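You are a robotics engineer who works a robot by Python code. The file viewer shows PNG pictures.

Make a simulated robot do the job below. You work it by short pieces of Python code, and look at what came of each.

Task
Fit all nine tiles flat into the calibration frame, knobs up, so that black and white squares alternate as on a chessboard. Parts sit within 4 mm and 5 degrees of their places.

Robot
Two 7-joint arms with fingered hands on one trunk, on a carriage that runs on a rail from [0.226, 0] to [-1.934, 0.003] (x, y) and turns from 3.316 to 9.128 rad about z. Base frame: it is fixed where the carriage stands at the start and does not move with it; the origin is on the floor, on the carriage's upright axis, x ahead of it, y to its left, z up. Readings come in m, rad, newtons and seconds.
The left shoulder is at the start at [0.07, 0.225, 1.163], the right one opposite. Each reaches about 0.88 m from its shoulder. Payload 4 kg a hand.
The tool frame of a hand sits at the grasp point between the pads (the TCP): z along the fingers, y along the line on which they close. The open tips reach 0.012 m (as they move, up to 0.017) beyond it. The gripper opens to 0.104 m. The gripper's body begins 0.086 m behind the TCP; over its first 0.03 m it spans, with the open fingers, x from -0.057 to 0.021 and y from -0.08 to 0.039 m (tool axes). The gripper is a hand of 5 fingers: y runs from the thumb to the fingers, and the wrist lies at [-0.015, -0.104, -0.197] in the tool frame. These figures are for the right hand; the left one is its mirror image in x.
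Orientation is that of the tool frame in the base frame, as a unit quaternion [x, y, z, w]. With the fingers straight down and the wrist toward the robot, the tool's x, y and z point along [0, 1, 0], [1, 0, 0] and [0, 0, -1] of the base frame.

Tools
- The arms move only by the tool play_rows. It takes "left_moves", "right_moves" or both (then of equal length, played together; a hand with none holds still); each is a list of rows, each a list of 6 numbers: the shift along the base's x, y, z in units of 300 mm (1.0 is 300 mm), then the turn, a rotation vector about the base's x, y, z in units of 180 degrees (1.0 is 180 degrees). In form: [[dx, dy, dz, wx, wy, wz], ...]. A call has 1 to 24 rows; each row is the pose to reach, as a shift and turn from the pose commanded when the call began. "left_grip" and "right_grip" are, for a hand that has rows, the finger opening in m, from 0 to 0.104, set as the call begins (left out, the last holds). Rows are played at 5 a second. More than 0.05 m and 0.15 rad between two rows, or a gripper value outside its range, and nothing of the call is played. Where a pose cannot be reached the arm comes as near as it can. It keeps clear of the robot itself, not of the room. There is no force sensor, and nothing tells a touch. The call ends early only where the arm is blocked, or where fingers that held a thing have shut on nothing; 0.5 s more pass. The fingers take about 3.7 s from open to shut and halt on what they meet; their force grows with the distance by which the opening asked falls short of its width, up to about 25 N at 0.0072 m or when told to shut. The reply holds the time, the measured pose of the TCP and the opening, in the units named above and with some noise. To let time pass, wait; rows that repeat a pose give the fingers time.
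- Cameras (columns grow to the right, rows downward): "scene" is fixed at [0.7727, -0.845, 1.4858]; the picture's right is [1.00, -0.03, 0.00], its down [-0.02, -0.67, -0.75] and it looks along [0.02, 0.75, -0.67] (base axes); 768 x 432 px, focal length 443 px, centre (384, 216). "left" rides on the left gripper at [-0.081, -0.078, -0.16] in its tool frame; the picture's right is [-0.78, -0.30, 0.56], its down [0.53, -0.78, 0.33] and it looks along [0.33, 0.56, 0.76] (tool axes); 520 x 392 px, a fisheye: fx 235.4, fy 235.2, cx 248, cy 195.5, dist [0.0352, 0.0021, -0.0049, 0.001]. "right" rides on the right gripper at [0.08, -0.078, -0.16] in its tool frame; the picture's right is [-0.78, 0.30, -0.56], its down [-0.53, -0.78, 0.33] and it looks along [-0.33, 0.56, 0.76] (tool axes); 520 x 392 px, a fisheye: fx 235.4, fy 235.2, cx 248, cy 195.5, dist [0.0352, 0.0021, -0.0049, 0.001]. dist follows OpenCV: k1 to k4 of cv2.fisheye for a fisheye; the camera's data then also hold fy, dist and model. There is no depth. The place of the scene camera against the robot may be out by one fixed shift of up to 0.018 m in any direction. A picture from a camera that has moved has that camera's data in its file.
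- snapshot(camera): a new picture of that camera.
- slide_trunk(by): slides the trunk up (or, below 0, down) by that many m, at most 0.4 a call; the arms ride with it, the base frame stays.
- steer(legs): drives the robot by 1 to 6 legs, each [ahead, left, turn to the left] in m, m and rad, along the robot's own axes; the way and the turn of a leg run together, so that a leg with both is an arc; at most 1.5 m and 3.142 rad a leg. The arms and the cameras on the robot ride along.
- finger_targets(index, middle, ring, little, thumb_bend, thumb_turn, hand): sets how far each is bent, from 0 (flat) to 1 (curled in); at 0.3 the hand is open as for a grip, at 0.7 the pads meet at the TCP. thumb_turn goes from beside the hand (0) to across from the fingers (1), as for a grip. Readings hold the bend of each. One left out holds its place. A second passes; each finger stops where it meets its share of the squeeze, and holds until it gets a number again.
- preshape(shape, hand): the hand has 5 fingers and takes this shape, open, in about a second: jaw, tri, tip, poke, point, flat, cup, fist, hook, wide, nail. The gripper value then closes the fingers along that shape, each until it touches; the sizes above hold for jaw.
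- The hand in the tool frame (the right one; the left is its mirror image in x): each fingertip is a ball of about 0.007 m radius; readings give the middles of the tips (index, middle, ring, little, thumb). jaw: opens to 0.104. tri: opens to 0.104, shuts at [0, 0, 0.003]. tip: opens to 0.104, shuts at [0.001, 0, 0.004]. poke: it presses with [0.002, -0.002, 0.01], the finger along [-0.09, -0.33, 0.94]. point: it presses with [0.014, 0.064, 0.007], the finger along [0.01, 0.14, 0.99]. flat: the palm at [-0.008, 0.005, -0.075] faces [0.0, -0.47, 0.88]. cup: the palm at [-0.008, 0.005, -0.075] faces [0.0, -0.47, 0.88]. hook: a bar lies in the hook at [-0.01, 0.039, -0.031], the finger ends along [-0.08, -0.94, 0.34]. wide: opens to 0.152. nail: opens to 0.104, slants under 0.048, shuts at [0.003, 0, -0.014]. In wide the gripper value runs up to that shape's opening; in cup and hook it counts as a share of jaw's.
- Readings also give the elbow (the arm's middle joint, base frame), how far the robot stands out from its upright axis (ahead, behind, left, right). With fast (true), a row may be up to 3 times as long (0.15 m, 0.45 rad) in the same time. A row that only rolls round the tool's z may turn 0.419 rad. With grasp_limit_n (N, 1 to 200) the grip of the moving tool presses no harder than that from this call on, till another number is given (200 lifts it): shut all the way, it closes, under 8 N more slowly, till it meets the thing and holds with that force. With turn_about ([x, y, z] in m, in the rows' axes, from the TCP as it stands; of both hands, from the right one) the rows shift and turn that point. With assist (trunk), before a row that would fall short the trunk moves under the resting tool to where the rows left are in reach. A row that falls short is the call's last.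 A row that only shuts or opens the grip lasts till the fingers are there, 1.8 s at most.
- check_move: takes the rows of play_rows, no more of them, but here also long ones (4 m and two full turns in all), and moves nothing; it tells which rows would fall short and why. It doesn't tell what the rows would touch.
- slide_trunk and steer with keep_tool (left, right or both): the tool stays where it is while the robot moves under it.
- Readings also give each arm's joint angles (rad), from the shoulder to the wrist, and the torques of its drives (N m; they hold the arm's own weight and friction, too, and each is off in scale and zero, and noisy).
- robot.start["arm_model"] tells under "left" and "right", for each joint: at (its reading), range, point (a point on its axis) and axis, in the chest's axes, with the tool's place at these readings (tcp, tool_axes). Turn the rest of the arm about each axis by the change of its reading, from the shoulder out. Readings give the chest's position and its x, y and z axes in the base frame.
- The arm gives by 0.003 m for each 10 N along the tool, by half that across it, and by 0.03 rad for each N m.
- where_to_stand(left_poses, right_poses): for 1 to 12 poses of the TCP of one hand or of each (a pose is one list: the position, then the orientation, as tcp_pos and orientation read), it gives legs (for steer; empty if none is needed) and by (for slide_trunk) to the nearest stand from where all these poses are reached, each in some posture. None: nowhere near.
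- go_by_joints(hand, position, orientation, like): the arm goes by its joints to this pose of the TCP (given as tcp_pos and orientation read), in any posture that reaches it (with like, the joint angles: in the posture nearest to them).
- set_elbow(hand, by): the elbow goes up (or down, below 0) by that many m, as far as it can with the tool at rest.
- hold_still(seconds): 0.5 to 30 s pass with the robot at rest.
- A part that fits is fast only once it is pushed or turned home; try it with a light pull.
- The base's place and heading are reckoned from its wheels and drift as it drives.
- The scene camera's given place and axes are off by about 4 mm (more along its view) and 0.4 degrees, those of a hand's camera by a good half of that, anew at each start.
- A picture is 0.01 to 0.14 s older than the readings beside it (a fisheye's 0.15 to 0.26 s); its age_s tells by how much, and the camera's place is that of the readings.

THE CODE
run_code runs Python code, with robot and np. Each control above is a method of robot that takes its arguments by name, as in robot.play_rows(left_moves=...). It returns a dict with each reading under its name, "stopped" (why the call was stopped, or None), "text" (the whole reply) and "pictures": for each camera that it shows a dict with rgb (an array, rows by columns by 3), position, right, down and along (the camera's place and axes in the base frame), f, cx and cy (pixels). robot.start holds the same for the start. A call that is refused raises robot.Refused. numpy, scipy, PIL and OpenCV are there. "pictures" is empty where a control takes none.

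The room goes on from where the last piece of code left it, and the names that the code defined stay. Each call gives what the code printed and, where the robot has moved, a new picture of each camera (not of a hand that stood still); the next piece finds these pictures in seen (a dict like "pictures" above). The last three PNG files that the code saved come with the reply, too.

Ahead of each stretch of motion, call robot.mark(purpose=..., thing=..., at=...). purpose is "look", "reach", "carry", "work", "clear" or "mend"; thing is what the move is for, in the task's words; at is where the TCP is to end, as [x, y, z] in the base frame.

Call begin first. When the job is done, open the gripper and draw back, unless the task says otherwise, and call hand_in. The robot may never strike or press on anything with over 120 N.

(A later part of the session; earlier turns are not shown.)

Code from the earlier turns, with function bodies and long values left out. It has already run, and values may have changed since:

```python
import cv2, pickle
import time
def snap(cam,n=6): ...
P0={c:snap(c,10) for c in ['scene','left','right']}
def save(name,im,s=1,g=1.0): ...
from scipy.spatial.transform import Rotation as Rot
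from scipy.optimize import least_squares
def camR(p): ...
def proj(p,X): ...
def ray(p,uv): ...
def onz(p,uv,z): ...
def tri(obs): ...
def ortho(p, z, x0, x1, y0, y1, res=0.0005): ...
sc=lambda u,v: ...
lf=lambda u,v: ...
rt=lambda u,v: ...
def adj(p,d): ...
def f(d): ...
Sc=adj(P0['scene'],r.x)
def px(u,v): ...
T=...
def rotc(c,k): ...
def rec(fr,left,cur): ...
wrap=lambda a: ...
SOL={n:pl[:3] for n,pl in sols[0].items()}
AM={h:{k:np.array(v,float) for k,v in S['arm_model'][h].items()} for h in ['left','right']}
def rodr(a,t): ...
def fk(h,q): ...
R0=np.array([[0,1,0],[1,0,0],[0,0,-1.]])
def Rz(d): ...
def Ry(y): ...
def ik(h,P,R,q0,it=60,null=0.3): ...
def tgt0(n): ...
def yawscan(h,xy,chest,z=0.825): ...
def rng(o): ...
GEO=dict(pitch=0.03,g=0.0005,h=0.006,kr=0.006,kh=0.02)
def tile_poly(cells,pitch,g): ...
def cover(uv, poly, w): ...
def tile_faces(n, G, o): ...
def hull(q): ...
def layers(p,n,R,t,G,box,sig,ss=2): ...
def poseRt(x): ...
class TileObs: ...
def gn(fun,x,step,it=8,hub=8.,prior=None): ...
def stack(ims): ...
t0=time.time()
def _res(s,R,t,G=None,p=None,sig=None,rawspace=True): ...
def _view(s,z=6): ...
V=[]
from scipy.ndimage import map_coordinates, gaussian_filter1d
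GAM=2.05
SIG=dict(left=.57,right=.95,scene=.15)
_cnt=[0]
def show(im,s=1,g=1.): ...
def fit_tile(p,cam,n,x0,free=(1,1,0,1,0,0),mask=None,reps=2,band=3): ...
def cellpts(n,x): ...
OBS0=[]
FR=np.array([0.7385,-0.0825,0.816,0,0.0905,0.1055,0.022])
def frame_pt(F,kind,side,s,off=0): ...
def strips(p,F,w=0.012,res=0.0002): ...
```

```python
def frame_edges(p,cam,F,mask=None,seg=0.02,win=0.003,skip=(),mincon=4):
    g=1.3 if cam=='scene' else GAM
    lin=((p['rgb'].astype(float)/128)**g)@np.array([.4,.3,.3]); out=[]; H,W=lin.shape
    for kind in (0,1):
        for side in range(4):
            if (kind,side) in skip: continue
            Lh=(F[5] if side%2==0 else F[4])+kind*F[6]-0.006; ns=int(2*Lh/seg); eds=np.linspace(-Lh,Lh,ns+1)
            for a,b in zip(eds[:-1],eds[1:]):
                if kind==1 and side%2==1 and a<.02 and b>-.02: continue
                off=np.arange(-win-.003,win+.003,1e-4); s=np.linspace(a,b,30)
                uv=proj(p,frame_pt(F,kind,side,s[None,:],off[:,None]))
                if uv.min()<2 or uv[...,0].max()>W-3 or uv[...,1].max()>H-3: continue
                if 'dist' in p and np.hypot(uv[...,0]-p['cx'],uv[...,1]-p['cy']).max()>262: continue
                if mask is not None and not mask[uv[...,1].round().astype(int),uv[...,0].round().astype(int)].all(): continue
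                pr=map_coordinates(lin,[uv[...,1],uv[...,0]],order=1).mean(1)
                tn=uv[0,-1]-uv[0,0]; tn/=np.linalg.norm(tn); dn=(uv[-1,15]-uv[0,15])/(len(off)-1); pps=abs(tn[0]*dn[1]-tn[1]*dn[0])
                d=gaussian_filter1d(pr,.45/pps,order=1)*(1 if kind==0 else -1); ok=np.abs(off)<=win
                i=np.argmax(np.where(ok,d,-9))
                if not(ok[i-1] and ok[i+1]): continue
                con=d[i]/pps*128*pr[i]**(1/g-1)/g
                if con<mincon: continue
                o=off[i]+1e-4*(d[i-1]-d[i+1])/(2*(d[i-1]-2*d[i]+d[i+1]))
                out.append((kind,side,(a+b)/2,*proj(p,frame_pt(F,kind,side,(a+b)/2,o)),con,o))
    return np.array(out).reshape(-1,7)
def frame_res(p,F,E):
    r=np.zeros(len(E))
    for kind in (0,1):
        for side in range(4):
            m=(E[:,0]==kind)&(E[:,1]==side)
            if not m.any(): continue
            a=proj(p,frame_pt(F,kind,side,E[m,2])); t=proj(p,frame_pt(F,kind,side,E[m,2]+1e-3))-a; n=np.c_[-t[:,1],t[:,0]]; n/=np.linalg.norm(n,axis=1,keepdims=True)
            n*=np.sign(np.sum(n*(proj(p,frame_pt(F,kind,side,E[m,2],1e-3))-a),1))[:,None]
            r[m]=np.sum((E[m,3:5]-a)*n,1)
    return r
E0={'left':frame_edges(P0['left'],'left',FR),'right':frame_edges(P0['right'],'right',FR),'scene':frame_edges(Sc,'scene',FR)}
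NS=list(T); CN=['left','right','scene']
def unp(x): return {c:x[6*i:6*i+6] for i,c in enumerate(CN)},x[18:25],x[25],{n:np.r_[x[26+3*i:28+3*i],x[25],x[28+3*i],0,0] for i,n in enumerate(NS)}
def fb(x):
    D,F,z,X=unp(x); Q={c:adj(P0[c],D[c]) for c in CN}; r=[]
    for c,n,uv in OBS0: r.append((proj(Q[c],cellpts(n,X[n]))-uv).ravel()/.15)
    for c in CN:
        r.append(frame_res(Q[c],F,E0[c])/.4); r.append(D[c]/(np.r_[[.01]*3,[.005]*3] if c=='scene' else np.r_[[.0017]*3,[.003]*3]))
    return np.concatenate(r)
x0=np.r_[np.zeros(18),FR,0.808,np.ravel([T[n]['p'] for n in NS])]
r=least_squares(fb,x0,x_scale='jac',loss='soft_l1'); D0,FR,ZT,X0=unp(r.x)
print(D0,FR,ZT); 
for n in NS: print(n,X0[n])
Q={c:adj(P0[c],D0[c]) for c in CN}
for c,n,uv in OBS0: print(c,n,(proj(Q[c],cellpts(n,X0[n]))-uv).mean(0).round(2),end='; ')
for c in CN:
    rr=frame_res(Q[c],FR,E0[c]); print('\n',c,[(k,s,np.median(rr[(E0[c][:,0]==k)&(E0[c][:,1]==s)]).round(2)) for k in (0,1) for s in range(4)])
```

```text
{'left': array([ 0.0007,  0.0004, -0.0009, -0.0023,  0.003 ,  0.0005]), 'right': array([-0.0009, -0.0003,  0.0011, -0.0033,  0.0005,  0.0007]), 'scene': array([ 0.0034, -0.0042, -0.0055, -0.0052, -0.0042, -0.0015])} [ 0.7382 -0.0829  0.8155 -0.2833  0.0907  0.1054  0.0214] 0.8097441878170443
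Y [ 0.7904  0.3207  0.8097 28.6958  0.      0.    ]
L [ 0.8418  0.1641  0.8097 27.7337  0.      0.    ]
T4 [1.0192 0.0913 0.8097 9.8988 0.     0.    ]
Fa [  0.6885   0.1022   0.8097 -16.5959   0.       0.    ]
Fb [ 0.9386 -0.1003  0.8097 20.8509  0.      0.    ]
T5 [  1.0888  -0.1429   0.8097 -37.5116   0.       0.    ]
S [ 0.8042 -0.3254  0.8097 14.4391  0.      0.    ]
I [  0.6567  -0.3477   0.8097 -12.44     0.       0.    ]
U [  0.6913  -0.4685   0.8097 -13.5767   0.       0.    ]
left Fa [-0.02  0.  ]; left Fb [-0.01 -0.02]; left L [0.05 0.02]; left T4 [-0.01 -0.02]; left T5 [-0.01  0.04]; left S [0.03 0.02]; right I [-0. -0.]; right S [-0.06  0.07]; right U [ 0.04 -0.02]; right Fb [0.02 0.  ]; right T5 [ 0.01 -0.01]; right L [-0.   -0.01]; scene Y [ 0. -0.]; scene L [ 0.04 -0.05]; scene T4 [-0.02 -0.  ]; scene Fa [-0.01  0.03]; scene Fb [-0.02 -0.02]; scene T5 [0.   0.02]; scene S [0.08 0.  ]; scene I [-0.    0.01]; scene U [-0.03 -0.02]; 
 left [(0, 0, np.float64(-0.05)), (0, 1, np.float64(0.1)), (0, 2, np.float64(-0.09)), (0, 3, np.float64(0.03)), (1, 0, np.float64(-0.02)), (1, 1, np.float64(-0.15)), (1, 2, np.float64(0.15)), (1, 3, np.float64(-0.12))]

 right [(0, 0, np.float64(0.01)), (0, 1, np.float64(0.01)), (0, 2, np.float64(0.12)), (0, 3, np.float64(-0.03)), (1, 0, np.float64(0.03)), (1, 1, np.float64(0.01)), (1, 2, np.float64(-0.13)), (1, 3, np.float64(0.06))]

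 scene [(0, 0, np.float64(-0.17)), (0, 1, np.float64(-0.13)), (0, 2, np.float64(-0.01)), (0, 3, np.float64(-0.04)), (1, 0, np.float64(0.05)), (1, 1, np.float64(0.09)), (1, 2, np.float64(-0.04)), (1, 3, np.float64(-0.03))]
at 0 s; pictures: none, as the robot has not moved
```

```python
Sc=Q['scene']
print('table far edge',onz(Sc,[[511,98],[600,270],[686,428]],0.8035),'left wall foot',onz(Sc,[[130,256],[260,253]],0))
ROT={n:wrap(SOL[n][2]*90+FR[3]-X0[n][3]) for n in NS}; print(ROT)
def yawscan2(h,xy,st,z=0.825,q0=None):
    out={}; y0=int(round(((-30 if h=='left' else 0)+st[2])/10)*10); Rc=Rz(st[2])
    P=Rc.T@(np.r_[xy,z]-[st[0],0,st[1]])
    qs,e,mg,pt=ik(h,P,Rc.T@Ry(y0),AM[h]['at'] if q0 is None else q0)
    for sg in (1,-1):
        q=qs
        for y in range(y0,y0+sg*190,sg*10):
            q,e,mg,pt=ik(h,P,Rc.T@Ry(y),q,18)
            out[y]=min(mg,q[3]-.3) if e<1e-3 else -1
    return out
def best(h,n,st,q0=None):
    a=yawscan2(h,X0[n][:2],st,q0=q0); b=yawscan2(h,tgt0(n),st,q0=q0); o=[]
    for rot in {ROT[n],ROT[n]-360*np.sign(ROT[n])}:
        if abs(rot)>215: continue
        d=int(round(rot/10)*10); c=[(round(min(a[y],b[y+d]),2),y,y+d) for y in a if y+d in b]; o.append(tuple(float(v) for v in max(c)))
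    return o
t0=time.time()
for zc in (1.10,1.162):
  for hd in (0,15,25):
    st=(0.22,zc,hd); print('R',st,{n:best('right',n,st) for n in ['U','I','S','Fb','T5']})
  for hd in (0,-15,-25,-35):
    st=(0.22,zc,hd); print('L',st,{n:best('left',n,st) for n in ['Y','L','T4','Fa']})
print(time.time()-t0)
```

```text
table far edge [[ 1.2283  0.4578  0.8035]
 [ 1.2309 -0.2737  0.8035]
 [ 1.2383 -0.5839  0.8035]] left wall foot [[-0.3236  0.5427  0.    ]
 [ 0.2588  0.5474  0.    ]]
{'Y': np.float64(-118.97908612183386), 'L': np.float64(151.9830180712405), 'T4': np.float64(169.8179468273164), 'Fa': np.float64(106.31260367356242), 'Fb': np.float64(-21.134171804273052), 'T5': np.float64(37.22835716058523), 'S': np.float64(75.2776412829528), 'I': np.float64(-77.84330587193807), 'U': np.float64(13.293420444436151)}
R (0.22, 1.1, 0) {'U': [(0.51, -10.0, 0.0)], 'I': [(0.3, 20.0, -60.0)], 'S': [(0.4, -20.0, 60.0)], 'Fb': [(0.42, -10.0, -30.0)], 'T5': [(-1.0, 140.0, 180.0)]}
R (0.22, 1.1, 15) {'U': [(0.42, -10.0, 0.0)], 'I': [(0.22, 40.0, -40.0)], 'S': [(0.23, -10.0, 70.0)], 'Fb': [(0.3, -30.0, -50.0)], 'T5': [(0.15, 0.0, 40.0)]}
R (0.22, 1.1, 25) {'U': [(0.31, -40.0, -30.0)], 'I': [(0.11, 10.0, -70.0)], 'S': [(0.12, -10.0, 70.0)], 'Fb': [(0.24, -50.0, -70.0)], 'T5': [(0.11, 10.0, 50.0)]}
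L (0.22, 1.1, 0) {'Y': [(0.62, 0.0, -120.0)], 'L': [(0.22, 100.0, -110.0), (0.21, -130.0, 20.0)], 'T4': [(-1.0, -20.0, 150.0), (0.18, 20.0, -170.0)], 'Fa': [(0.51, -130.0, -20.0)]}
L (0.22, 1.1, -15) {'Y': [(0.5, -20.0, -140.0)], 'L': [(0.22, 80.0, -130.0), (0.32, -130.0, 20.0)], 'T4': [(-1.0, -30.0, 140.0), (0.42, 50.0, -140.0)], 'Fa': [(0.49, -130.0, -20.0)]}
L (0.22, 1.1, -25) {'Y': [(0.48, -20.0, -140.0)], 'L': [(0.19, 40.0, -170.0), (0.29, -110.0, 40.0)], 'T4': [(-1.0, -50.0, 120.0), (0.41, 40.0, -150.0)], 'Fa': [(0.44, -140.0, -30.0)]}
L (0.22, 1.1, -35) {'Y': [(0.37, -10.0, -130.0)], 'L': [(0.28, 40.0, -170.0), (0.28, -150.0, 0.0)], 'T4': [(-1.0, -50.0, 120.0), (0.38, 30.0, -160.0)], 'Fa': [(0.43, -180.0, -70.0)]}
R (0.22, 1.162, 0) {'U': [(0.49, 0.0, 10.0)], 'I': [(0.35, 20.0, -60.0)], 'S': [(0.41, -20.0, 60.0)], 'Fb': [(0.44, 0.0, -20.0)], 'T5': [(-1.0, 140.0, 180.0)]}
R (0.22, 1.162, 15) {'U': [(0.5, 20.0, 30.0)], 'I': [(0.28, 40.0, -40.0)], 'S': [(0.3, -10.0, 70.0)], 'Fb': [(0.31, -20.0, -40.0)], 'T5': [(0.1, 0.0, 40.0)]}
R (0.22, 1.162, 25) {'U': [(0.48, 30.0, 40.0)], 'I': [(0.19, 30.0, -50.0)], 'S': [(0.2, -10.0, 70.0)], 'Fb': [(0.29, -90.0, -110.0)], 'T5': [(0.19, 10.0, 50.0)]}
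L (0.22, 1.162, 0) {'Y': [(0.66, 10.0, -110.0)], 'L': [(0.2, 110.0, -100.0), (0.19, -130.0, 20.0)], 'T4': [(-1.0, -20.0, 150.0), (0.12, 10.0, -180.0)], 'Fa': [(0.52, -130.0, -20.0)]}
L (0.22, 1.162, -15) {'Y': [(0.56, -10.0, -130.0)], 'L': [(0.21, 100.0, -110.0), (0.31, -140.0, 10.0)], 'T4': [(-1.0, -30.0, 140.0), (0.46, 40.0, -150.0)], 'Fa': [(0.53, -130.0, -20.0)]}
L (0.22, 1.162, -25) {'Y': [(0.55, -20.0, -140.0)], 'L': [(0.25, 40.0, -170.0), (0.27, -140.0, 10.0)], 'T4': [(-1.0, -50.0, 120.0), (0.48, 40.0, -150.0)], 'Fa': [(0.52, -140.0, -30.0)]}
L (0.22, 1.162, -35) {'Y': [(0.49, -20.0, -140.0)], 'L': [(0.34, 50.0, -160.0), (0.31, -150.0, 0.0)], 'T4': [(-1.0, -50.0, 120.0), (0.44, 40.0, -150.0)], 'Fa': [(0.39, -130.0, -20.0)]}
24.0239839553833
at 0 s; pictures: none, as the robot has not moved
```

```python
for zc in (1.162,1.24):
  for hd in (-25,-32,-40):
    st=(0.22,zc,hd); print('R',st,{n:best('right',n,st) for n in ['U','I','S']})
    print('L',st,{n:best('left',n,st) for n in ['T5','Fb','Y','L','T4','Fa']})
r=robot.check_move(left_moves=[[0.2,0,-0.3,0,0,-0.2],[0.3,-0.4,-0.6,0,0,-0.3]]); print(r)
r=robot.check_move(left_moves=[[0.2,0,-0.3,0,0,-0.2],[1.3,-0.4,-0.6,0,0,-0.3]]); print(r)
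show(P0['right']['rgb'],2.5,.8); show(P0['scene']['rgb'],2,.7)
```

```text
R (0.22, 1.162, -25) {'U': [(0.28, 0.0, 10.0)], 'I': [(0.33, 20.0, -60.0)], 'S': [(0.48, -40.0, 40.0)]}
L (0.22, 1.162, -25) {'T5': [(-1.0, 80.0, 120.0)], 'Fb': [(0.57, -80.0, -100.0)], 'Y': [(0.55, -20.0, -140.0)], 'L': [(0.25, 40.0, -170.0), (0.27, -140.0, 10.0)], 'T4': [(-1.0, -50.0, 120.0), (0.48, 40.0, -150.0)], 'Fa': [(0.52, -140.0, -30.0)]}
R (0.22, 1.162, -32) {'U': [(0.12, 0.0, 10.0)], 'I': [(0.21, 20.0, -60.0)], 'S': [(0.34, -40.0, 40.0)]}
L (0.22, 1.162, -32) {'T5': [(-0.13, -10.0, 30.0)], 'Fb': [(0.61, -100.0, -120.0)], 'Y': [(0.53, -20.0, -140.0)], 'L': [(0.31, 40.0, -170.0), (0.28, -150.0, 0.0)], 'T4': [(-1.0, -50.0, 120.0), (0.44, 40.0, -150.0)], 'Fa': [(0.37, -130.0, -20.0)]}
R (0.22, 1.162, -40) {'U': [(-1.0, 130.0, 140.0)], 'I': [(0.06, 20.0, -60.0)], 'S': [(0.2, -40.0, 40.0)]}
L (0.22, 1.162, -40) {'T5': [(0.15, 0.0, 40.0)], 'Fb': [(0.57, -110.0, -130.0)], 'Y': [(0.38, -20.0, -140.0)], 'L': [(0.39, 50.0, -160.0), (0.37, -160.0, -10.0)], 'T4': [(-1.0, -60.0, 110.0), (0.44, 40.0, -150.0)], 'Fa': [(0.4, -180.0, -70.0)]}
R (0.22, 1.24, -25) {'U': [(0.24, 0.0, 10.0)], 'I': [(0.32, 20.0, -60.0)], 'S': [(0.46, -40.0, 40.0)]}
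L (0.22, 1.24, -25) {'T5': [(-1.0, 80.0, 120.0)], 'Fb': [(0.64, -70.0, -90.0)], 'Y': [(0.64, -20.0, -140.0)], 'L': [(0.17, 50.0, -160.0), (0.37, -140.0, 10.0)], 'T4': [(-1.0, -50.0, 120.0), (0.54, 40.0, -150.0)], 'Fa': [(0.65, -140.0, -30.0)]}
R (0.22, 1.24, -32) {'U': [(0.07, 0.0, 10.0)], 'I': [(0.19, 20.0, -60.0)], 'S': [(0.33, -50.0, 30.0)]}
L (0.22, 1.24, -32) {'T5': [(-1.0, 80.0, 120.0)], 'Fb': [(0.61, -80.0, -100.0)], 'Y': [(0.6, -30.0, -150.0)], 'L': [(0.35, 40.0, -170.0), (0.34, -140.0, 10.0)], 'T4': [(-1.0, -50.0, 120.0), (0.57, 40.0, -150.0)], 'Fa': [(0.57, -150.0, -40.0)]}
R (0.22, 1.24, -40) {'U': [(-1.0, 130.0, 140.0)], 'I': [(0.03, 20.0, -60.0)], 'S': [(0.17, -40.0, 40.0)]}
L (0.22, 1.24, -40) {'T5': [(0.1, -10.0, 30.0)], 'Fb': [(0.63, -100.0, -120.0)], 'Y': [(0.66, -20.0, -140.0)], 'L': [(0.44, 60.0, -150.0), (0.12, -80.0, 70.0)], 'T4': [(0.05, -90.0, 80.0), (0.56, 40.0, -150.0)], 'Fa': [(0.53, -170.0, -60.0)]}
{'stopped': None, 'text': 'every row is in reach\nleft fingertips at the last pose, as now bent (base frame): [[0.721, -0.001, 0.914], [0.735, 0.008, 0.913], [0.749, 0.017, 0.917], [0.76, 0.029, 0.936], [0.657, 0.097, 0.915]]', 'every row is in reach': '', 'left fingertips at the last pose, as now bent (base frame)': [[0.721, -0.001, 0.914], [0.735, 0.008, 0.913], [0.749, 0.017, 0.917], [0.76, 0.029, 0.936], [0.657, 0.097, 0.915]], 'pictures': {}}
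{'stopped': None, 'text': 'left hand would fall short: row 2 (row 2: joint 4 at its end (1 is at the shoulder); short by 0.213 m and 0.192 rad; no clear posture reaches the last pose from here; with assist the robot looks for a place from which the rows are in reach)\nleft fingertips at the last pose, as now bent (base frame): [[1.021, -0.001, 0.914], [1.035, 0.008, 0.913], [1.049, 0.017, 0.917], [1.06, 0.029, 0.936], [0.957, 0.097, 0.915]]', 'left hand would fall short': 'row 2 (row 2: joint 4 at its end (1 is at the shoulder); short by 0.213 m and 0.192 rad; no clear posture reaches the last pose from here; with assist the robot looks for a place from which the rows are in reach)', 'left fingertips at the last pose, as now bent (base frame)': [[1.021, -0.001, 0.914], [1.035, 0.008, 0.913], [1.049, 0.017, 0.917], [1.06, 0.029, 0.936], [0.957, 0.097, 0.915]], 'pictures': {}}
at 0 s; pictures: scene, v3.png, v4.png
```

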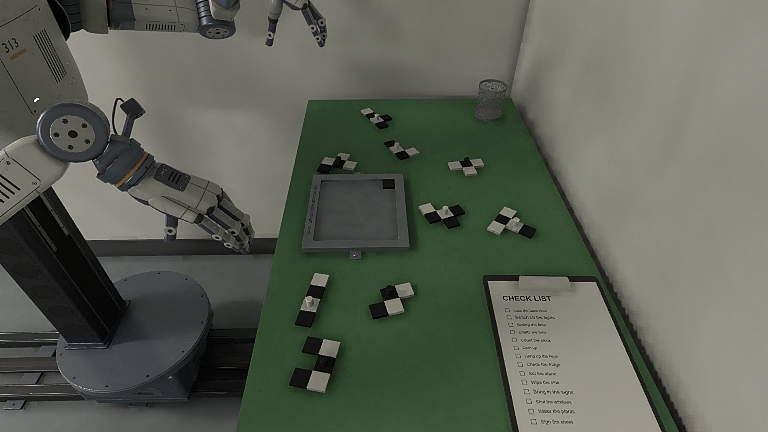

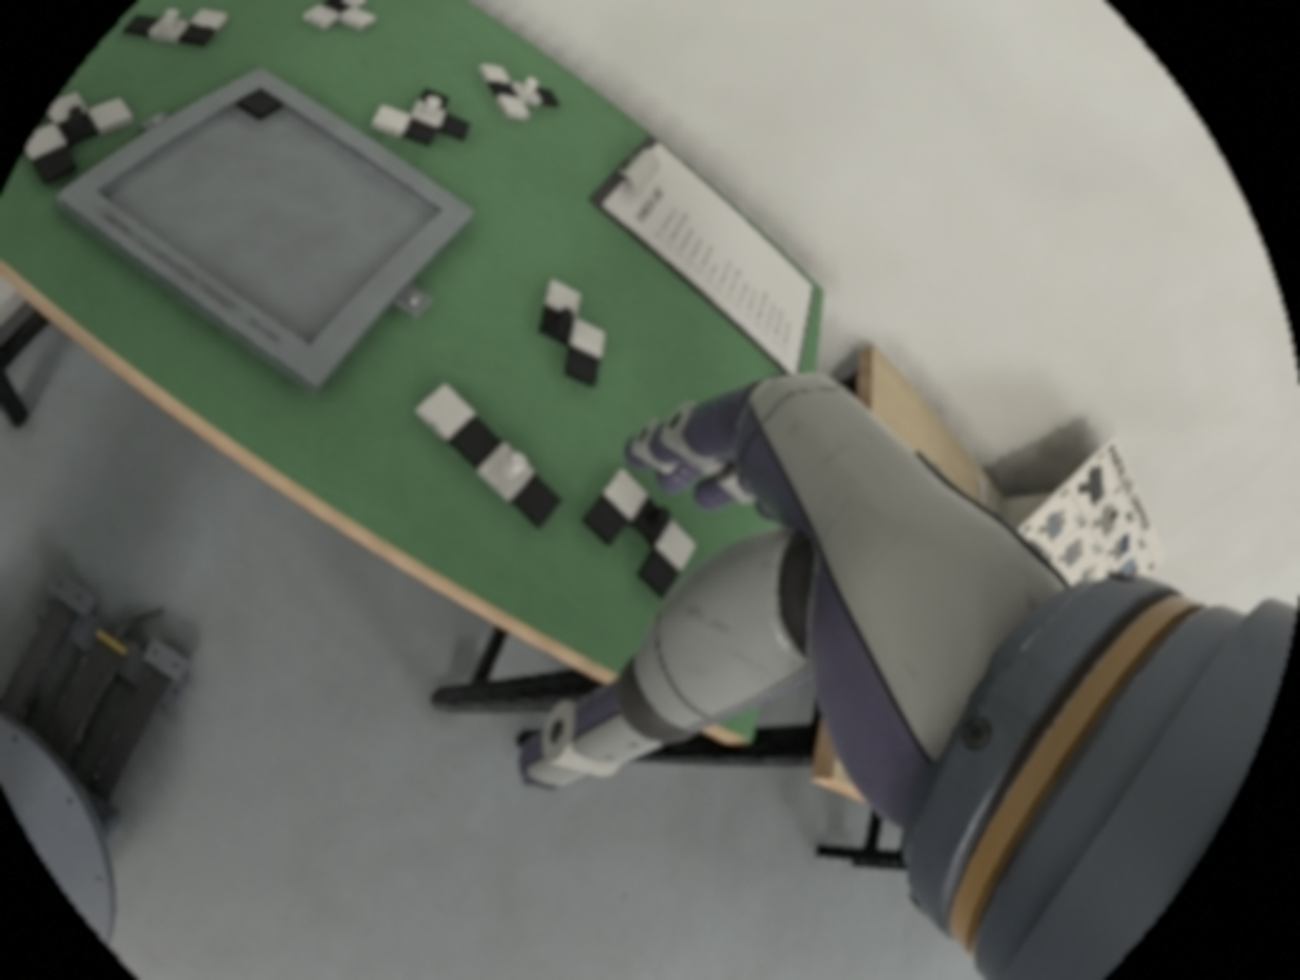

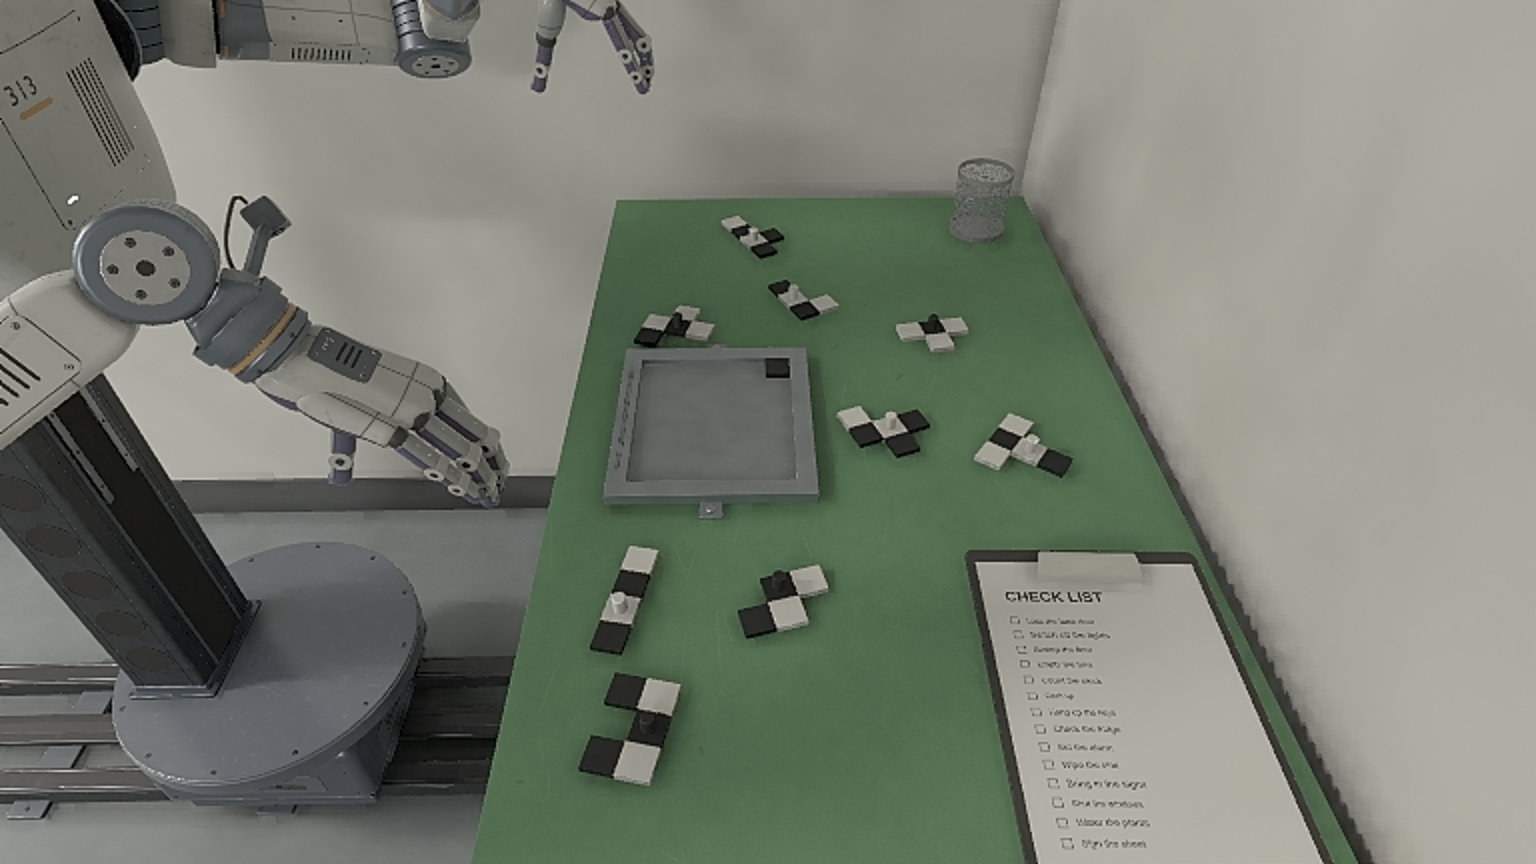

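```python
LOG=[]
def st(r,h=None):
    global LAST
    LAST=r; LOG.append({k:v for k,v in r.items() if k not in('pictures',)})
    print('t',r.get('time_s'),'stopped',r['stopped'],'base',r.get('robot x, y, heading'),'chest',r.get('chest position'))
    for hh in ([h] if h else ['left','right']):
        print(' ',hh,r[hh+'_tcp_pos'],r[hh+'_orientation'],'w',r[hh+'_width'],'q',r[hh+'_joint angles'],'elbow',r[hh+'_elbow'])
        if h: print('  tips',r[hh+'_fingertips'],'bend',r[hh+'_bend'],'tq',r[hh+'_joint torques'])
robot.mark(purpose='reach',thing='U-shaped tile',at=[0.743,-0.359,0.999])
r=robot.steer(legs=[[0.22,0,0]]); print(r['text']); st(r)
if not r['stopped']:
    r=robot.preshape(shape='tri',hand='right'); st(r,'right')
```

```text
time_s: 2.1
left_tcp_pos: [0.8226, 0.1718, 1.0956]
left_orientation: [0.705, 0.709, -0.001, 0.0]
left_width: 0.1034
left_shape: jaw
left_bend: [0.3, 0.3, 0.3, 0.3, 0.3, 0.97]
left_fingertips: [[-0.0058, 0.0571, 0.003], [0.0108, 0.0596, 0.0041], [0.0281, 0.0599, 0.0], [0.0442, 0.0565, -0.0184], [-0.0004, -0.0589, 0.0017]]
left_joint angles: [1.26, 0.531, -0.712, 1.772, 0.81, -1.88, 0.756]
left_joint torques: [25.57, 0.02, 8.32, -0.56, -0.46, 0.22, -0.02]
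left_elbow: [0.5789, 0.3895, 1.0853]
right_tcp_pos: [0.7466, -0.3559, 0.9973]
right_orientation: [0.705, 0.709, 0.0, 0.0]
right_width: 0.1035
right_shape: jaw
right_bend: [0.3, 0.3, 0.3, 0.3, 0.3, 0.97]
right_fingertips: [[0.0059, 0.0581, 0.0026], [-0.0104, 0.0587, 0.0036], [-0.0277, 0.0592, 0.0004], [-0.0427, 0.0569, -0.0194], [0.0009, -0.059, 0.0009]]
right_joint angles: [0.71, 1.192, -0.436, 2.042, -2.077, 1.442, -2.541]
right_joint torques: [10.27, 8.35, 6.04, 1.1, -0.43, -0.63, -0.04]
right_elbow: [0.3969, -0.5383, 1.0733]
trunk travel left (down, up): [-0.658, 0.282]
robot x, y, heading: [0.2212, 0.0014, 0.007]
stands out: [0.679, 2.376, 0.465, 0.616]
chest position: [0.2222, -0.0001, 1.1638]
chest axes: [[1.0, 0.0058, -0.001], [-0.0058, 1.0, 0.0], [0.001, 0.0001, 1.0]]
t 2.1 stopped None base [0.2212, 0.0014, 0.007] chest [0.2222, -0.0001, 1.1638]
  left [0.8226, 0.1718, 1.0956] [0.705, 0.709, -0.001, 0.0] w 0.1034 q [1.26, 0.531, -0.712, 1.772, 0.81, -1.88, 0.756] elbow [0.5789, 0.3895, 1.0853]
  right [0.7466, -0.3559, 0.9973] [0.705, 0.709, 0.0, 0.0] w 0.1035 q [0.71, 1.192, -0.436, 2.042, -2.077, 1.442, -2.541] elbow [0.3969, -0.5383, 1.0733]
t 3.0 stopped None base [0.2215, 0.0014, 0.007] chest [0.2227, -0.0002, 1.1628]
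  right [0.7458, -0.3559, 0.9978] [0.705, 0.709, 0.001, 0.0] w 0.1021 q [0.71, 1.192, -0.436, 2.042, -2.077, 1.442, -2.539] elbow [0.3969, -0.5383, 1.0733]
  tips [[0.0088, 0.058, 0.0036], [-0.009, 0.0582, 0.0041], [-0.0252, -0.0068, -0.0517], [-0.0364, -0.0081, -0.0565], [0.0009, -0.059, 0.0009]] bend [0.31, 0.3, 0.93, 0.92, 0.3, 0.97] tq [10.01, 8.48, 6.18, 1.09, -0.44, -0.71, -0.01]
at 3 s; pictures: scene, right, left
```

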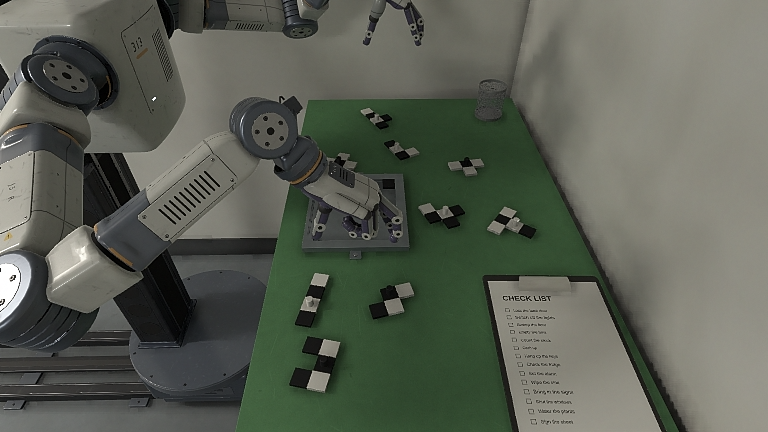

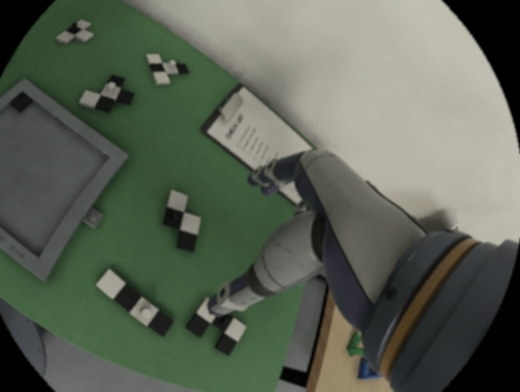

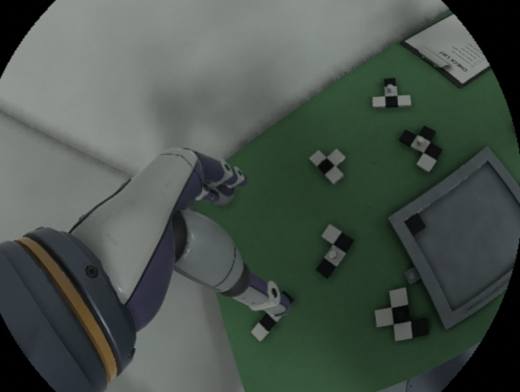

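```python
def polymask(polys,p):
    m=np.ones((392,520),np.uint8)
    for P in polys: cv2.fillPoly(m,[np.array(P,np.int32)],0)
    yy,xx=np.mgrid[:392,:520]; return (m>0)&(np.hypot(xx-248,yy-195.5)<265)
def H(R,t): M=np.eye(4); M[:3,:3]=R; M[:3,3]=t; return M
def camH(p): return H(camR(p),p['position'])
def withH(p,M):
    q=dict(p); q['position']=M[:3,3].copy(); q['right'],q['down'],q['along']=M[:3,:3].T; return q
def dH(d): return H(Rot.from_rotvec(d[3:6]).as_matrix(),d[:3])
def Hd(M): return np.r_[M[:3,3],Rot.from_matrix(M[:3,:3]).as_rotvec()]
inv=np.linalg.inv
MNT={c:inv(camH(P0[c]))@camH(Q[c]) for c in ['left','right']}
WB=np.eye(4)   # base readings -> map
XT={n:X0[n].copy() for n in NS}   # where each tile lies (map)
def wcam(p,cam): return withH(p,WB@camH(p)@MNT[cam])
def localize(p,cam,mask,names=None,q=None,frame=True,skip=(),verbose=True,minvis=.55):
    q=q or wcam(p,cam); M0=camH(q); obs=[]
    for n in (NS if names is None else names):
        uv=proj(q,cellpts(n,XT[n])); ok=(uv[:,0]>6)&(uv[:,0]<513)&(uv[:,1]>6)&(uv[:,1]<385)
        vis=np.mean([o and mask[int(v),int(u)] for o,(u,v) in zip(ok,uv)])
        if vis<minvis: continue
        x,e,sd,ob=fit_tile(q,cam,n,XT[n],(1,1,1,1,0,0),mask=mask)
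        if e<7: obs.append((n,proj(q,cellpts(n,x)),e,cellpts(n,XT[n])))
        else: print('bad fit',n,e)
    E=np.zeros((0,7))
    def f(d):
        qq=withH(p,M0@dH(d)); r=[(proj(qq,X)-uv).ravel()/.15 for n,uv,e,X in obs]
        return np.concatenate(r+[frame_res(qq,FR,E)/.4,d/np.r_[[.003]*3,[.006]*3]])
    d=least_squares(f,np.zeros(6),x_scale='jac',loss='soft_l1').x
    if frame:
        for win in (0.003,0.0015):
            E=frame_edges(withH(p,M0@dH(d)),cam,FR,mask,win=win,skip=skip); d=least_squares(f,d,x_scale='jac',loss='cauchy').x
    qq=withH(p,M0@dH(d))
    if verbose:
        print(cam,'tiles',[(n,round(float(e),1),float(np.abs(proj(qq,X)-uv).max().round(2))) for n,uv,e,X in obs],'edges',len(E),np.sqrt(np.mean(frame_res(qq,FR,E)**2)).round(2) if len(E) else '','shift mm',(qq['position']-M0[:3,3])*1e3,'rot mrad',M0[:3,:3]@d[3:]*1e3)
    return qq,obs,E
P1={c:snap(c,6) for c in ['left','right']}
MO={'right':polymask([[(242,172),(270,154),(310,144),(340,148),(425,226),(520,232),(520,392),(385,392),(355,335),(318,288),(265,303),(212,324),(202,290),(245,262),(295,205),(255,200)]],P1['right']),
    'left':polymask([[(254,178),(222,155),(185,142),(158,148),(70,224),(0,236),(0,392),(115,392),(142,338),(180,280),(232,305),(285,322),(298,296),(252,265),(200,207),(240,200)]],P1['left'])}
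CAL={c:[(0,camH(P0[c]),camH(Q[c]))] for c in ['left','right']}
Q1={}
for c in P1:
    Q1[c],_,_=localize(P1[c],c,MO[c]); Q1[c],_,_=localize(P1[c],c,MO[c],q=Q1[c]); CAL[c].append((1,camH(P1[c]),camH(Q1[c])))
    print(Hd(camH(Q1[c])@inv(camH(P1[c])@MNT[c])))
print([seen['right']['position'],P1['right']['position']])
```

```text
left tiles [('L', 2.2, 0.06), ('T4', 3.4, 0.13), ('Fa', 2.5, 0.09), ('Fb', 2.5, 0.13), ('T5', 3.1, 0.03)] edges 44 0.22 shift mm [ 1.53   -0.3058  0.271 ] rot mrad [-1.7875  0.2999  0.9049]
left tiles [('L', 2.2, 0.07), ('T4', 3.3, 0.13), ('Fa', 2.5, 0.09), ('Fb', 2.5, 0.13), ('T5', 3.1, 0.03)] edges 44 0.22 shift mm [0.1188 0.0872 0.0336] rot mrad [-0.187   0.2515 -0.0223]
[ 0.001  -0.0034  0.0009 -0.002   0.0006  0.0009]
right tiles [('T4', 2.9, 0.14), ('Fb', 2.1, 0.06), ('T5', 2.3, 0.08), ('S', 1.9, 0.1), ('I', 3.3, 0.14), ('U', 3.6, 0.07)] edges 44 0.14 shift mm [ 1.6609 -1.8642  0.4924] rot mrad [-0.5059 -0.7941 -0.6181]
right tiles [('T4', 2.9, 0.14), ('Fb', 2.1, 0.06), ('T5', 2.3, 0.08), ('S', 1.9, 0.1), ('I', 3.4, 0.14), ('U', 3.6, 0.08)] edges 44 0.14 shift mm [ 0.004  -0.0176  0.0014] rot mrad [0.0434 0.0126 0.0079]
[ 0.0027 -0.002  -0.0002 -0.0005 -0.0008 -0.0006]
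[array([ 0.6656, -0.2762,  1.1575]), array([ 0.6656, -0.2762,  1.1575])]
at 3 s; pictures: none, as the robot has not moved
```

```python
WB=H(np.eye(3),[0.0016,-0.001,0.0003])
TC={'right':H(AM['right']['tool_axes']@camR(P0['right']),[0.0803,-0.078,-0.16]),'left':H(AM['left']['tool_axes']@camR(P0['left']),[-0.0807,-0.078,-0.16])}
for c in TC: TC[c][:3,:3]=Rot.from_matrix(TC[c][:3,:3]).as_matrix()
def tool_of(q,h): return camH(q)@inv(TC[h]@MNT[h])
def ypr(M):
    R=M[:3,:3]@R0.T; y=np.degrees(np.arctan2(R[1,0]-R[0,1],R[0,0]+R[1,1])); return np.r_[M[:3,3],y,np.degrees(Rot.from_matrix(R@Rz(-y)).as_rotvec()[:2])]
CUR={h:tool_of(Q1[h],h) for h in Q1}
for h in CUR: print(h,ypr(CUR[h]))
def mkrows(h,goal,via=(),turn=None,n=None,vmax=0.04,wmax=0.135,rw=(0,1),start=None):
    # Bezier path from the present pose; turn: signed yaw change in degrees if over 180; rw: part of the path in which the hand turns
    A=CUR[h] if start is None else start; Pn=np.array([A[:3,3],*via,goal[:3,3]]); u=np.linspace(0,1,400)
    from math import comb
    k=len(Pn)-1; C=sum(comb(k,i)*((1-u)**(k-i)*u**i)[:,None]*Pn[i] for i in range(k+1))
    dR=goal[:3,:3]@A[:3,:3].T; yw=np.degrees(np.arctan2(dR[1,0]-dR[0,1],dR[0,0]+dR[1,1]))
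    if turn is not None: yw+=360*round((turn-yw)/360)
    rest=Rot.from_matrix(dR@Rz(-yw)).as_rotvec()
    w=np.clip((u-rw[0])/(rw[1]-rw[0]),0,1)
    if rw!=(0,1): w=w*w*(3-2*w)
    ang=np.hypot(np.radians(yw),np.linalg.norm(rest))
    cost=np.r_[0,np.cumsum(np.maximum(np.linalg.norm(np.diff(C,axis=0),axis=1)/vmax,np.diff(w)*ang/wmax)+1e-9)]
    N=n or max(2,int(np.ceil(cost[-1]+2)))
    sp=np.minimum(1,np.minimum(np.arange(1,N+1),np.arange(N,0,-1))/3.); s=np.cumsum(sp)/sp.sum()
    rows=[]
    for si in s:
        ui=np.interp(si*cost[-1],cost,u); wi=np.interp(ui,u,w); p=np.array([np.interp(ui,u,C[:,j]) for j in range(3)])
        rv=Rot.from_matrix(Rot.from_rotvec(rest*wi).as_matrix()@Rz(yw*wi)).as_rotvec()
        if abs(yw*wi)>170 and rv[2]*yw<0: nr=np.linalg.norm(rv); rv=rv/nr*(nr-2*np.pi)
        rows.append([float(v) for v in np.r_[(p-A[:3,3])/.3,rv/np.pi]])
    return rows
def go(h,goal,via=(),grip=None,lim=None,check=True,**kw):
    rows=mkrows(h,goal,via,**kw)
    if check:
        c=robot.check_move(**{h+'_moves':rows})
        if 'every row is in reach' not in c['text']: raise RuntimeError(c['text'])
    a={h+'_moves':rows}
    if grip is not None: a[h+'_grip']=grip
    if lim is not None: a['grasp_limit_n']=lim
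    r=robot.play_rows(**a); CUR[h]=goal.copy(); print(len(rows),'rows',end=' '); st(r,h)
    if r['stopped']: print(r['text']); raise RuntimeError(r['stopped'])
    return r
def TP(x,y,z,yaw): return H(Ry(yaw),[x,y,z])
g=TP(*XT['U'][:2],ZT+0.04,-13.6)
robot.mark(purpose='reach',thing='U-shaped tile',at=[0.691,-0.468,0.824])
r=go('right',g,via=[g[:3,3]+[0,0,.07]],grip=0.028,n=12)
print(r['text'])
```

```text
left [ 0.8231  0.1726  1.0972  0.3593 -0.0509  0.105 ]
right [ 0.7458 -0.358   0.998   0.3153 -0.0072 -0.0167]
12 rows t 5.8 stopped None base [0.2216, 0.0014, 0.007] chest [0.2227, -0.0003, 1.1628]
  right [0.6916, -0.4662, 0.8488] [0.785, 0.62, -0.001, -0.003] w 0.0279 q [0.201, 1.613, -0.6, 1.995, -2.283, 0.749, -2.124] elbow [0.3101, -0.5625, 1.1686]
  tips [[0.008, 0.0212, 0.0042], [-0.0089, 0.0207, 0.0025], [-0.0247, -0.0075, -0.0554], [-0.0372, -0.0083, -0.062], [-0.0002, -0.0215, 0.0027]] bend [0.59, 0.6, 0.95, 0.96, 0.6, 1.0] tq [6.24, 13.81, 6.26, 0.67, -0.5, -0.46, 0.04]
time_s: 5.8
left_tcp_pos: [0.8214, 0.1728, 1.0964]
left_orientation: [0.705, 0.709, -0.001, 0.0]
left_width: 0.1034
left_shape: jaw
left_bend: [0.3, 0.3, 0.3, 0.3, 0.3, 0.97]
left_fingertips: [[-0.0058, 0.0571, 0.003], [0.0108, 0.0596, 0.0041], [0.0281, 0.0599, 0.0], [0.0442, 0.0565, -0.0184], [-0.0004, -0.0589, 0.0017]]
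left_joint angles: [1.26, 0.531, -0.712, 1.772, 0.81, -1.88, 0.756]
left_joint torques: [25.49, -0.51, 8.19, -0.52, -0.51, 0.24, -0.02]
left_elbow: [0.5808, 0.388, 1.0848]
right_tcp_pos: [0.6916, -0.4662, 0.8488]
right_orientation: [0.785, 0.62, -0.001, -0.003]
right_width: 0.0279
right_shape: tri
right_bend: [0.59, 0.6, 0.95, 0.96, 0.6, 1.0]
right_fingertips: [[0.008, 0.0212, 0.0042], [-0.0089, 0.0207, 0.0025], [-0.0247, -0.0075, -0.0554], [-0.0372, -0.0083, -0.062], [-0.0002, -0.0215, 0.0027]]
right_joint angles: [0.201, 1.613, -0.6, 1.995, -2.283, 0.749, -2.124]
right_joint torques: [6.24, 13.81, 6.26, 0.67, -0.5, -0.46, 0.04]
right_elbow: [0.3101, -0.5625, 1.1686]
right joints allow a turn about the tool's z of: [5.585, -0.349]
trunk travel left (down, up): [-0.658, 0.282]
robot x, y, heading: [0.2216, 0.0014, 0.007]
stands out: [0.678, 2.377, 0.465, 0.63]
chest position: [0.2227, -0.0003, 1.1628]
chest axes: [[1.0, 0.0057, -0.0001], [-0.0057, 1.0, 0.0001], [0.0001, -0.0001, 1.0]]
at 6 s; pictures: scene, right
```

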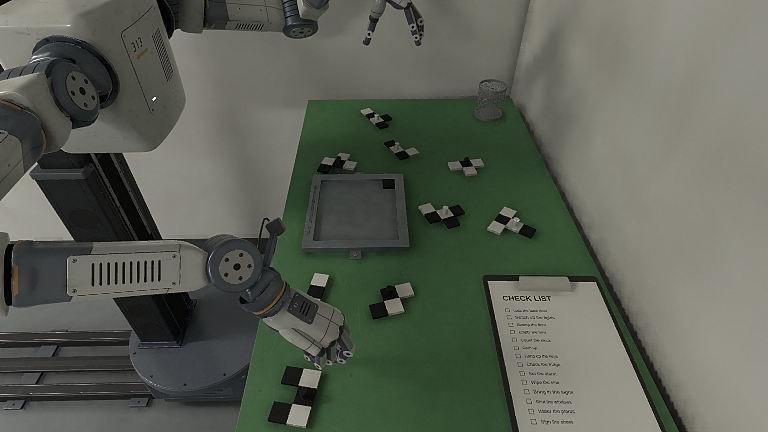

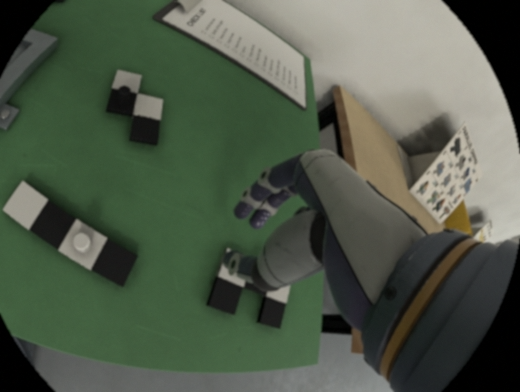

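```python
P2={c:snap(c,6) for c in ['scene','right']}
def scam(p): return withH(p,camH(Sc))
s2=scam(P2['scene'])
a=ortho(Sc,ZT,0.55,0.9,-0.62,-0.2,0.0005); b=ortho(s2,ZT,0.55,0.9,-0.62,-0.2,0.0005)
show(np.hstack([a,b]),1,.7)
q=wcam(P2['right'],'right')
show(ortho(q,ZT,0.55,0.9,-0.62,-0.2,0.0005),1,.7)
def overlay(q,pts,box=(150,350,140,340),z=6,g=.7):
    im=255*(np.clip(q['rgb'][box[2]:box[3],box[0]:box[1]],0,255)/255.)**g
    im=np.ascontiguousarray(np.clip(cv2.resize(im.astype(np.float32),None,fx=z,fy=z,interpolation=cv2.INTER_CUBIC),0,255).astype(np.uint8))
    for X,rad in pts:
        uv=(proj(q,X)-[box[0],box[2]]+.5)*z-.5
        if rad is None: cv2.polylines(im,[(uv*16).astype(np.int32)],True,(255,60,0),1,cv2.LINE_AA,4)
        else: cv2.circle(im,tuple(int(v*16) for v in uv),int(16*z*rad*q['f']/np.linalg.norm(X-q['position'])),(255,255,0),1,cv2.LINE_AA,4)
    return im
Mt=tool_of(q,'right'); print(ypr(Mt))
show(overlay(q,[(Mt[:3,:3]@t+Mt[:3,3],0.007) for t in np.array(LAST['right_fingertips'])[[0,1,4]]]))
for n in NS:
    if n not in('U','I'): x,e,sd,ob=fit_tile(s2,'scene',n,XT[n]); print(n,(x-XT[n])[[0,1,3]],round(e,1))
```

```text
[  0.6932  -0.4674   0.8497 -13.3878   0.1798   0.2543]
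Y [ 0.     -0.      0.0135] 7.1
L [ 0.0001 -0.0003  0.0133] 6.5
T4 [-0.0001  0.     -0.0224] 7.6
Fa [ 0.0001  0.0001 -0.001 ] 7.8
Fb [ 0.     -0.0001 -0.0035] 7.5
T5 [0.0001 0.0002 0.0458] 9.9
S [-0.0002 -0.      0.3293] 8.7
at 6 s; pictures: v5.png, v6.png, v7.png
```

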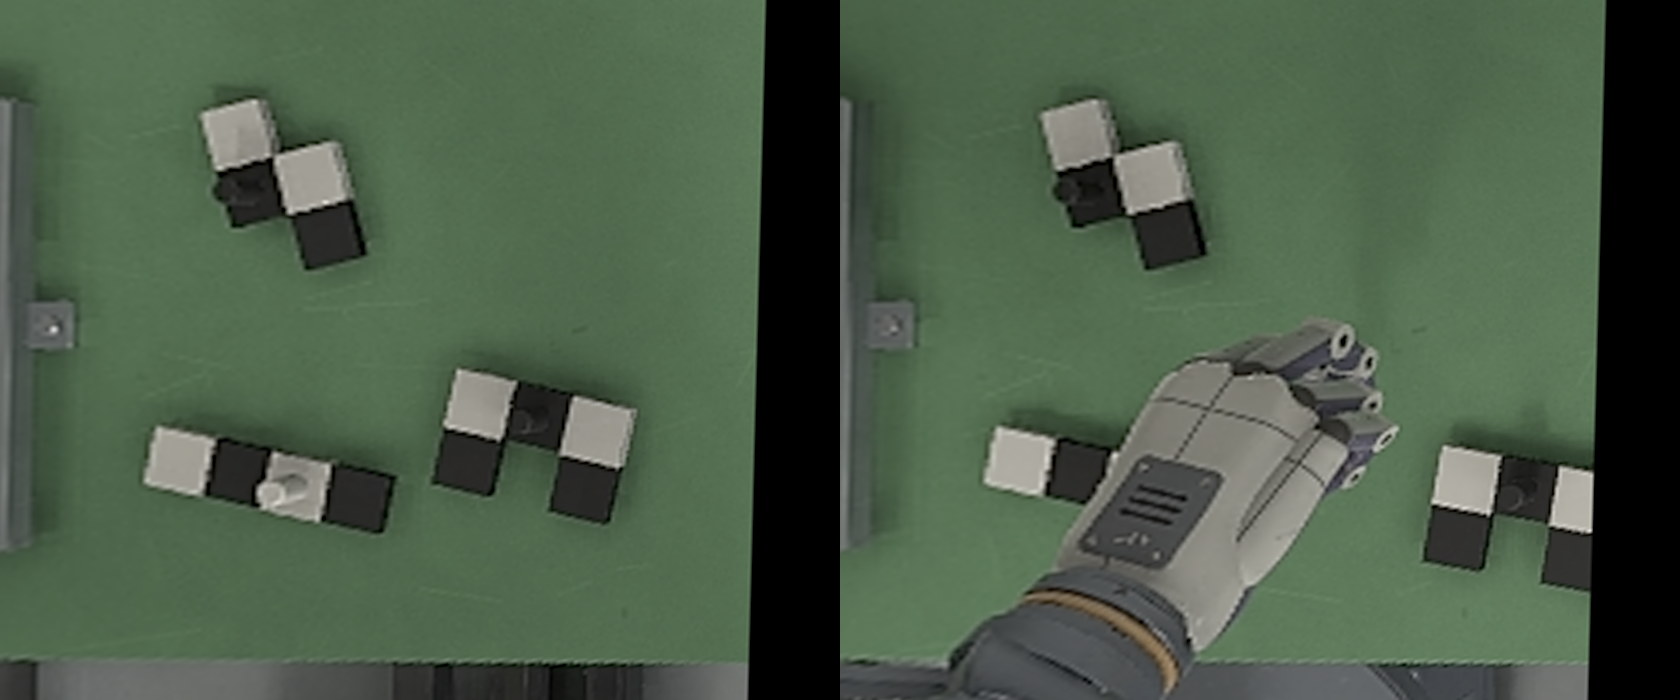

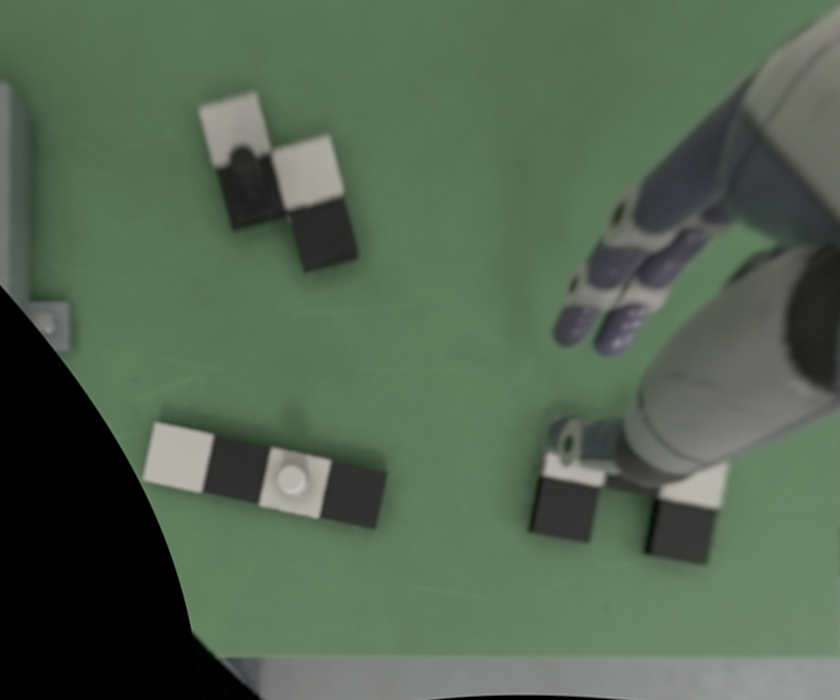

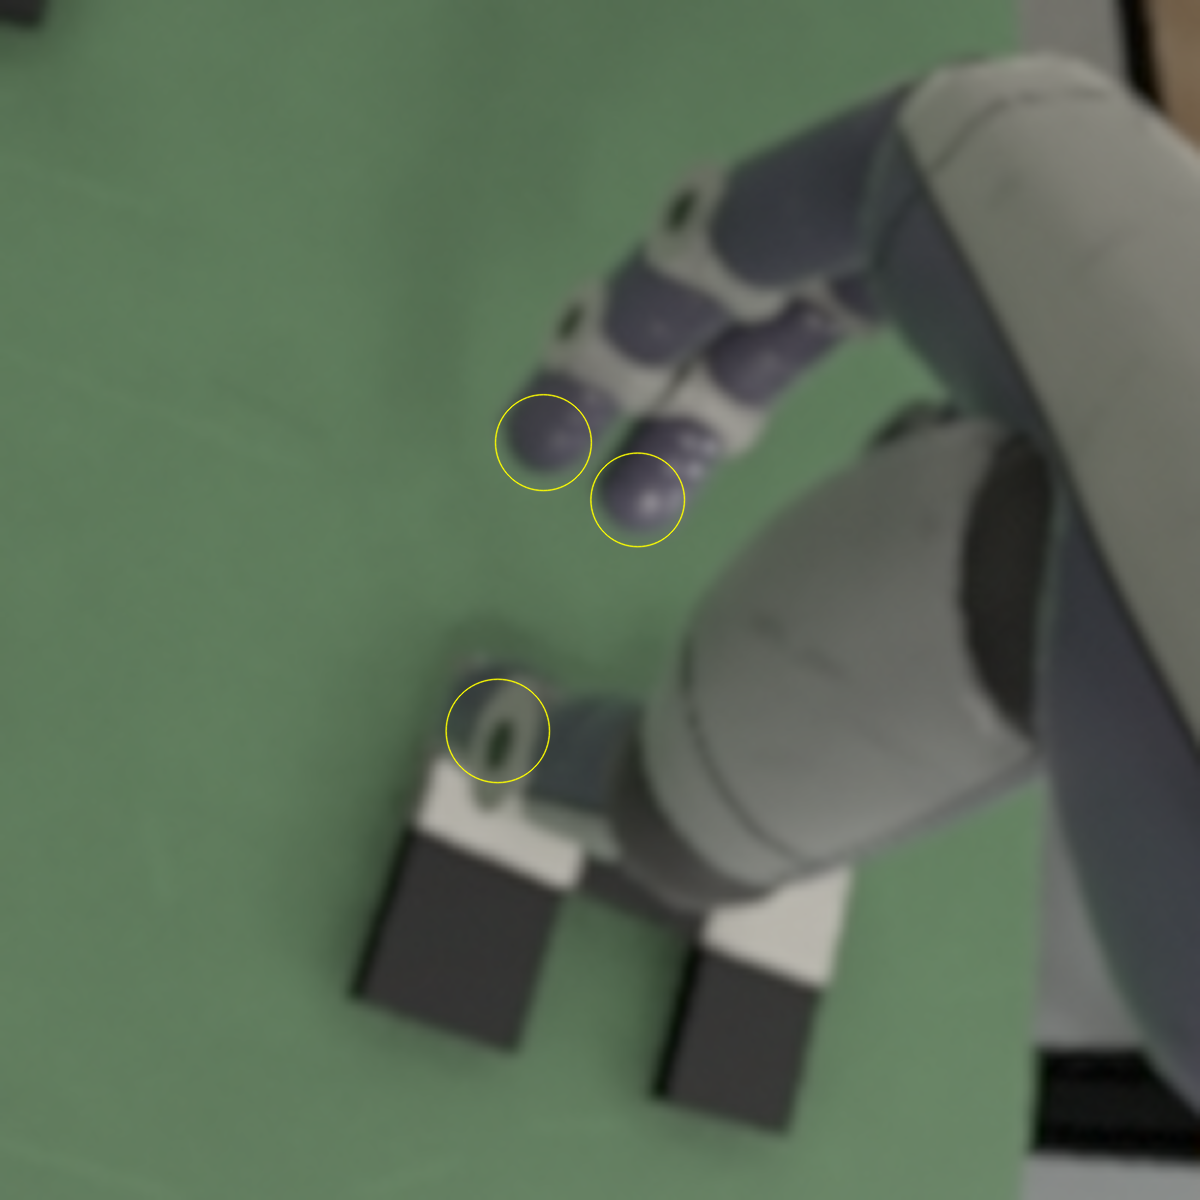

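```python
print({c:P2[c]['age_s'] for c in P2})
r=robot.hold_still(seconds=0.7); st(r,'right')
P2={c:snap(c,6) for c in ['scene','right']}
s2=scam(P2['scene']); q=wcam(P2['right'],'right')
show(np.hstack([ortho(s2,ZT,0.55,0.9,-0.66,-0.26,0.0005),ortho(q,ZT,0.55,0.9,-0.66,-0.26,0.0005)]),1,.7)
```

```text
{'scene': 0.035, 'right': 0.183}
t 6.7 stopped None base [0.2215, 0.0014, 0.007] chest [0.2226, -0.0002, 1.1628]
  right [0.6914, -0.4661, 0.849] [0.785, 0.62, -0.001, -0.003] w 0.0279 q [0.201, 1.613, -0.6, 1.995, -2.283, 0.749, -2.126] elbow [0.3101, -0.5625, 1.1686]
  tips [[0.008, 0.0212, 0.0042], [-0.0089, 0.0207, 0.0025], [-0.0247, -0.0075, -0.0554], [-0.0372, -0.0083, -0.062], [-0.0002, -0.0215, 0.0027]] bend [0.59, 0.6, 0.95, 0.96, 0.6, 1.0] tq [6.72, 14.31, 6.4, 0.46, -0.43, -0.47, -0.01]
at 7 s; pictures: scene, v8.png
```

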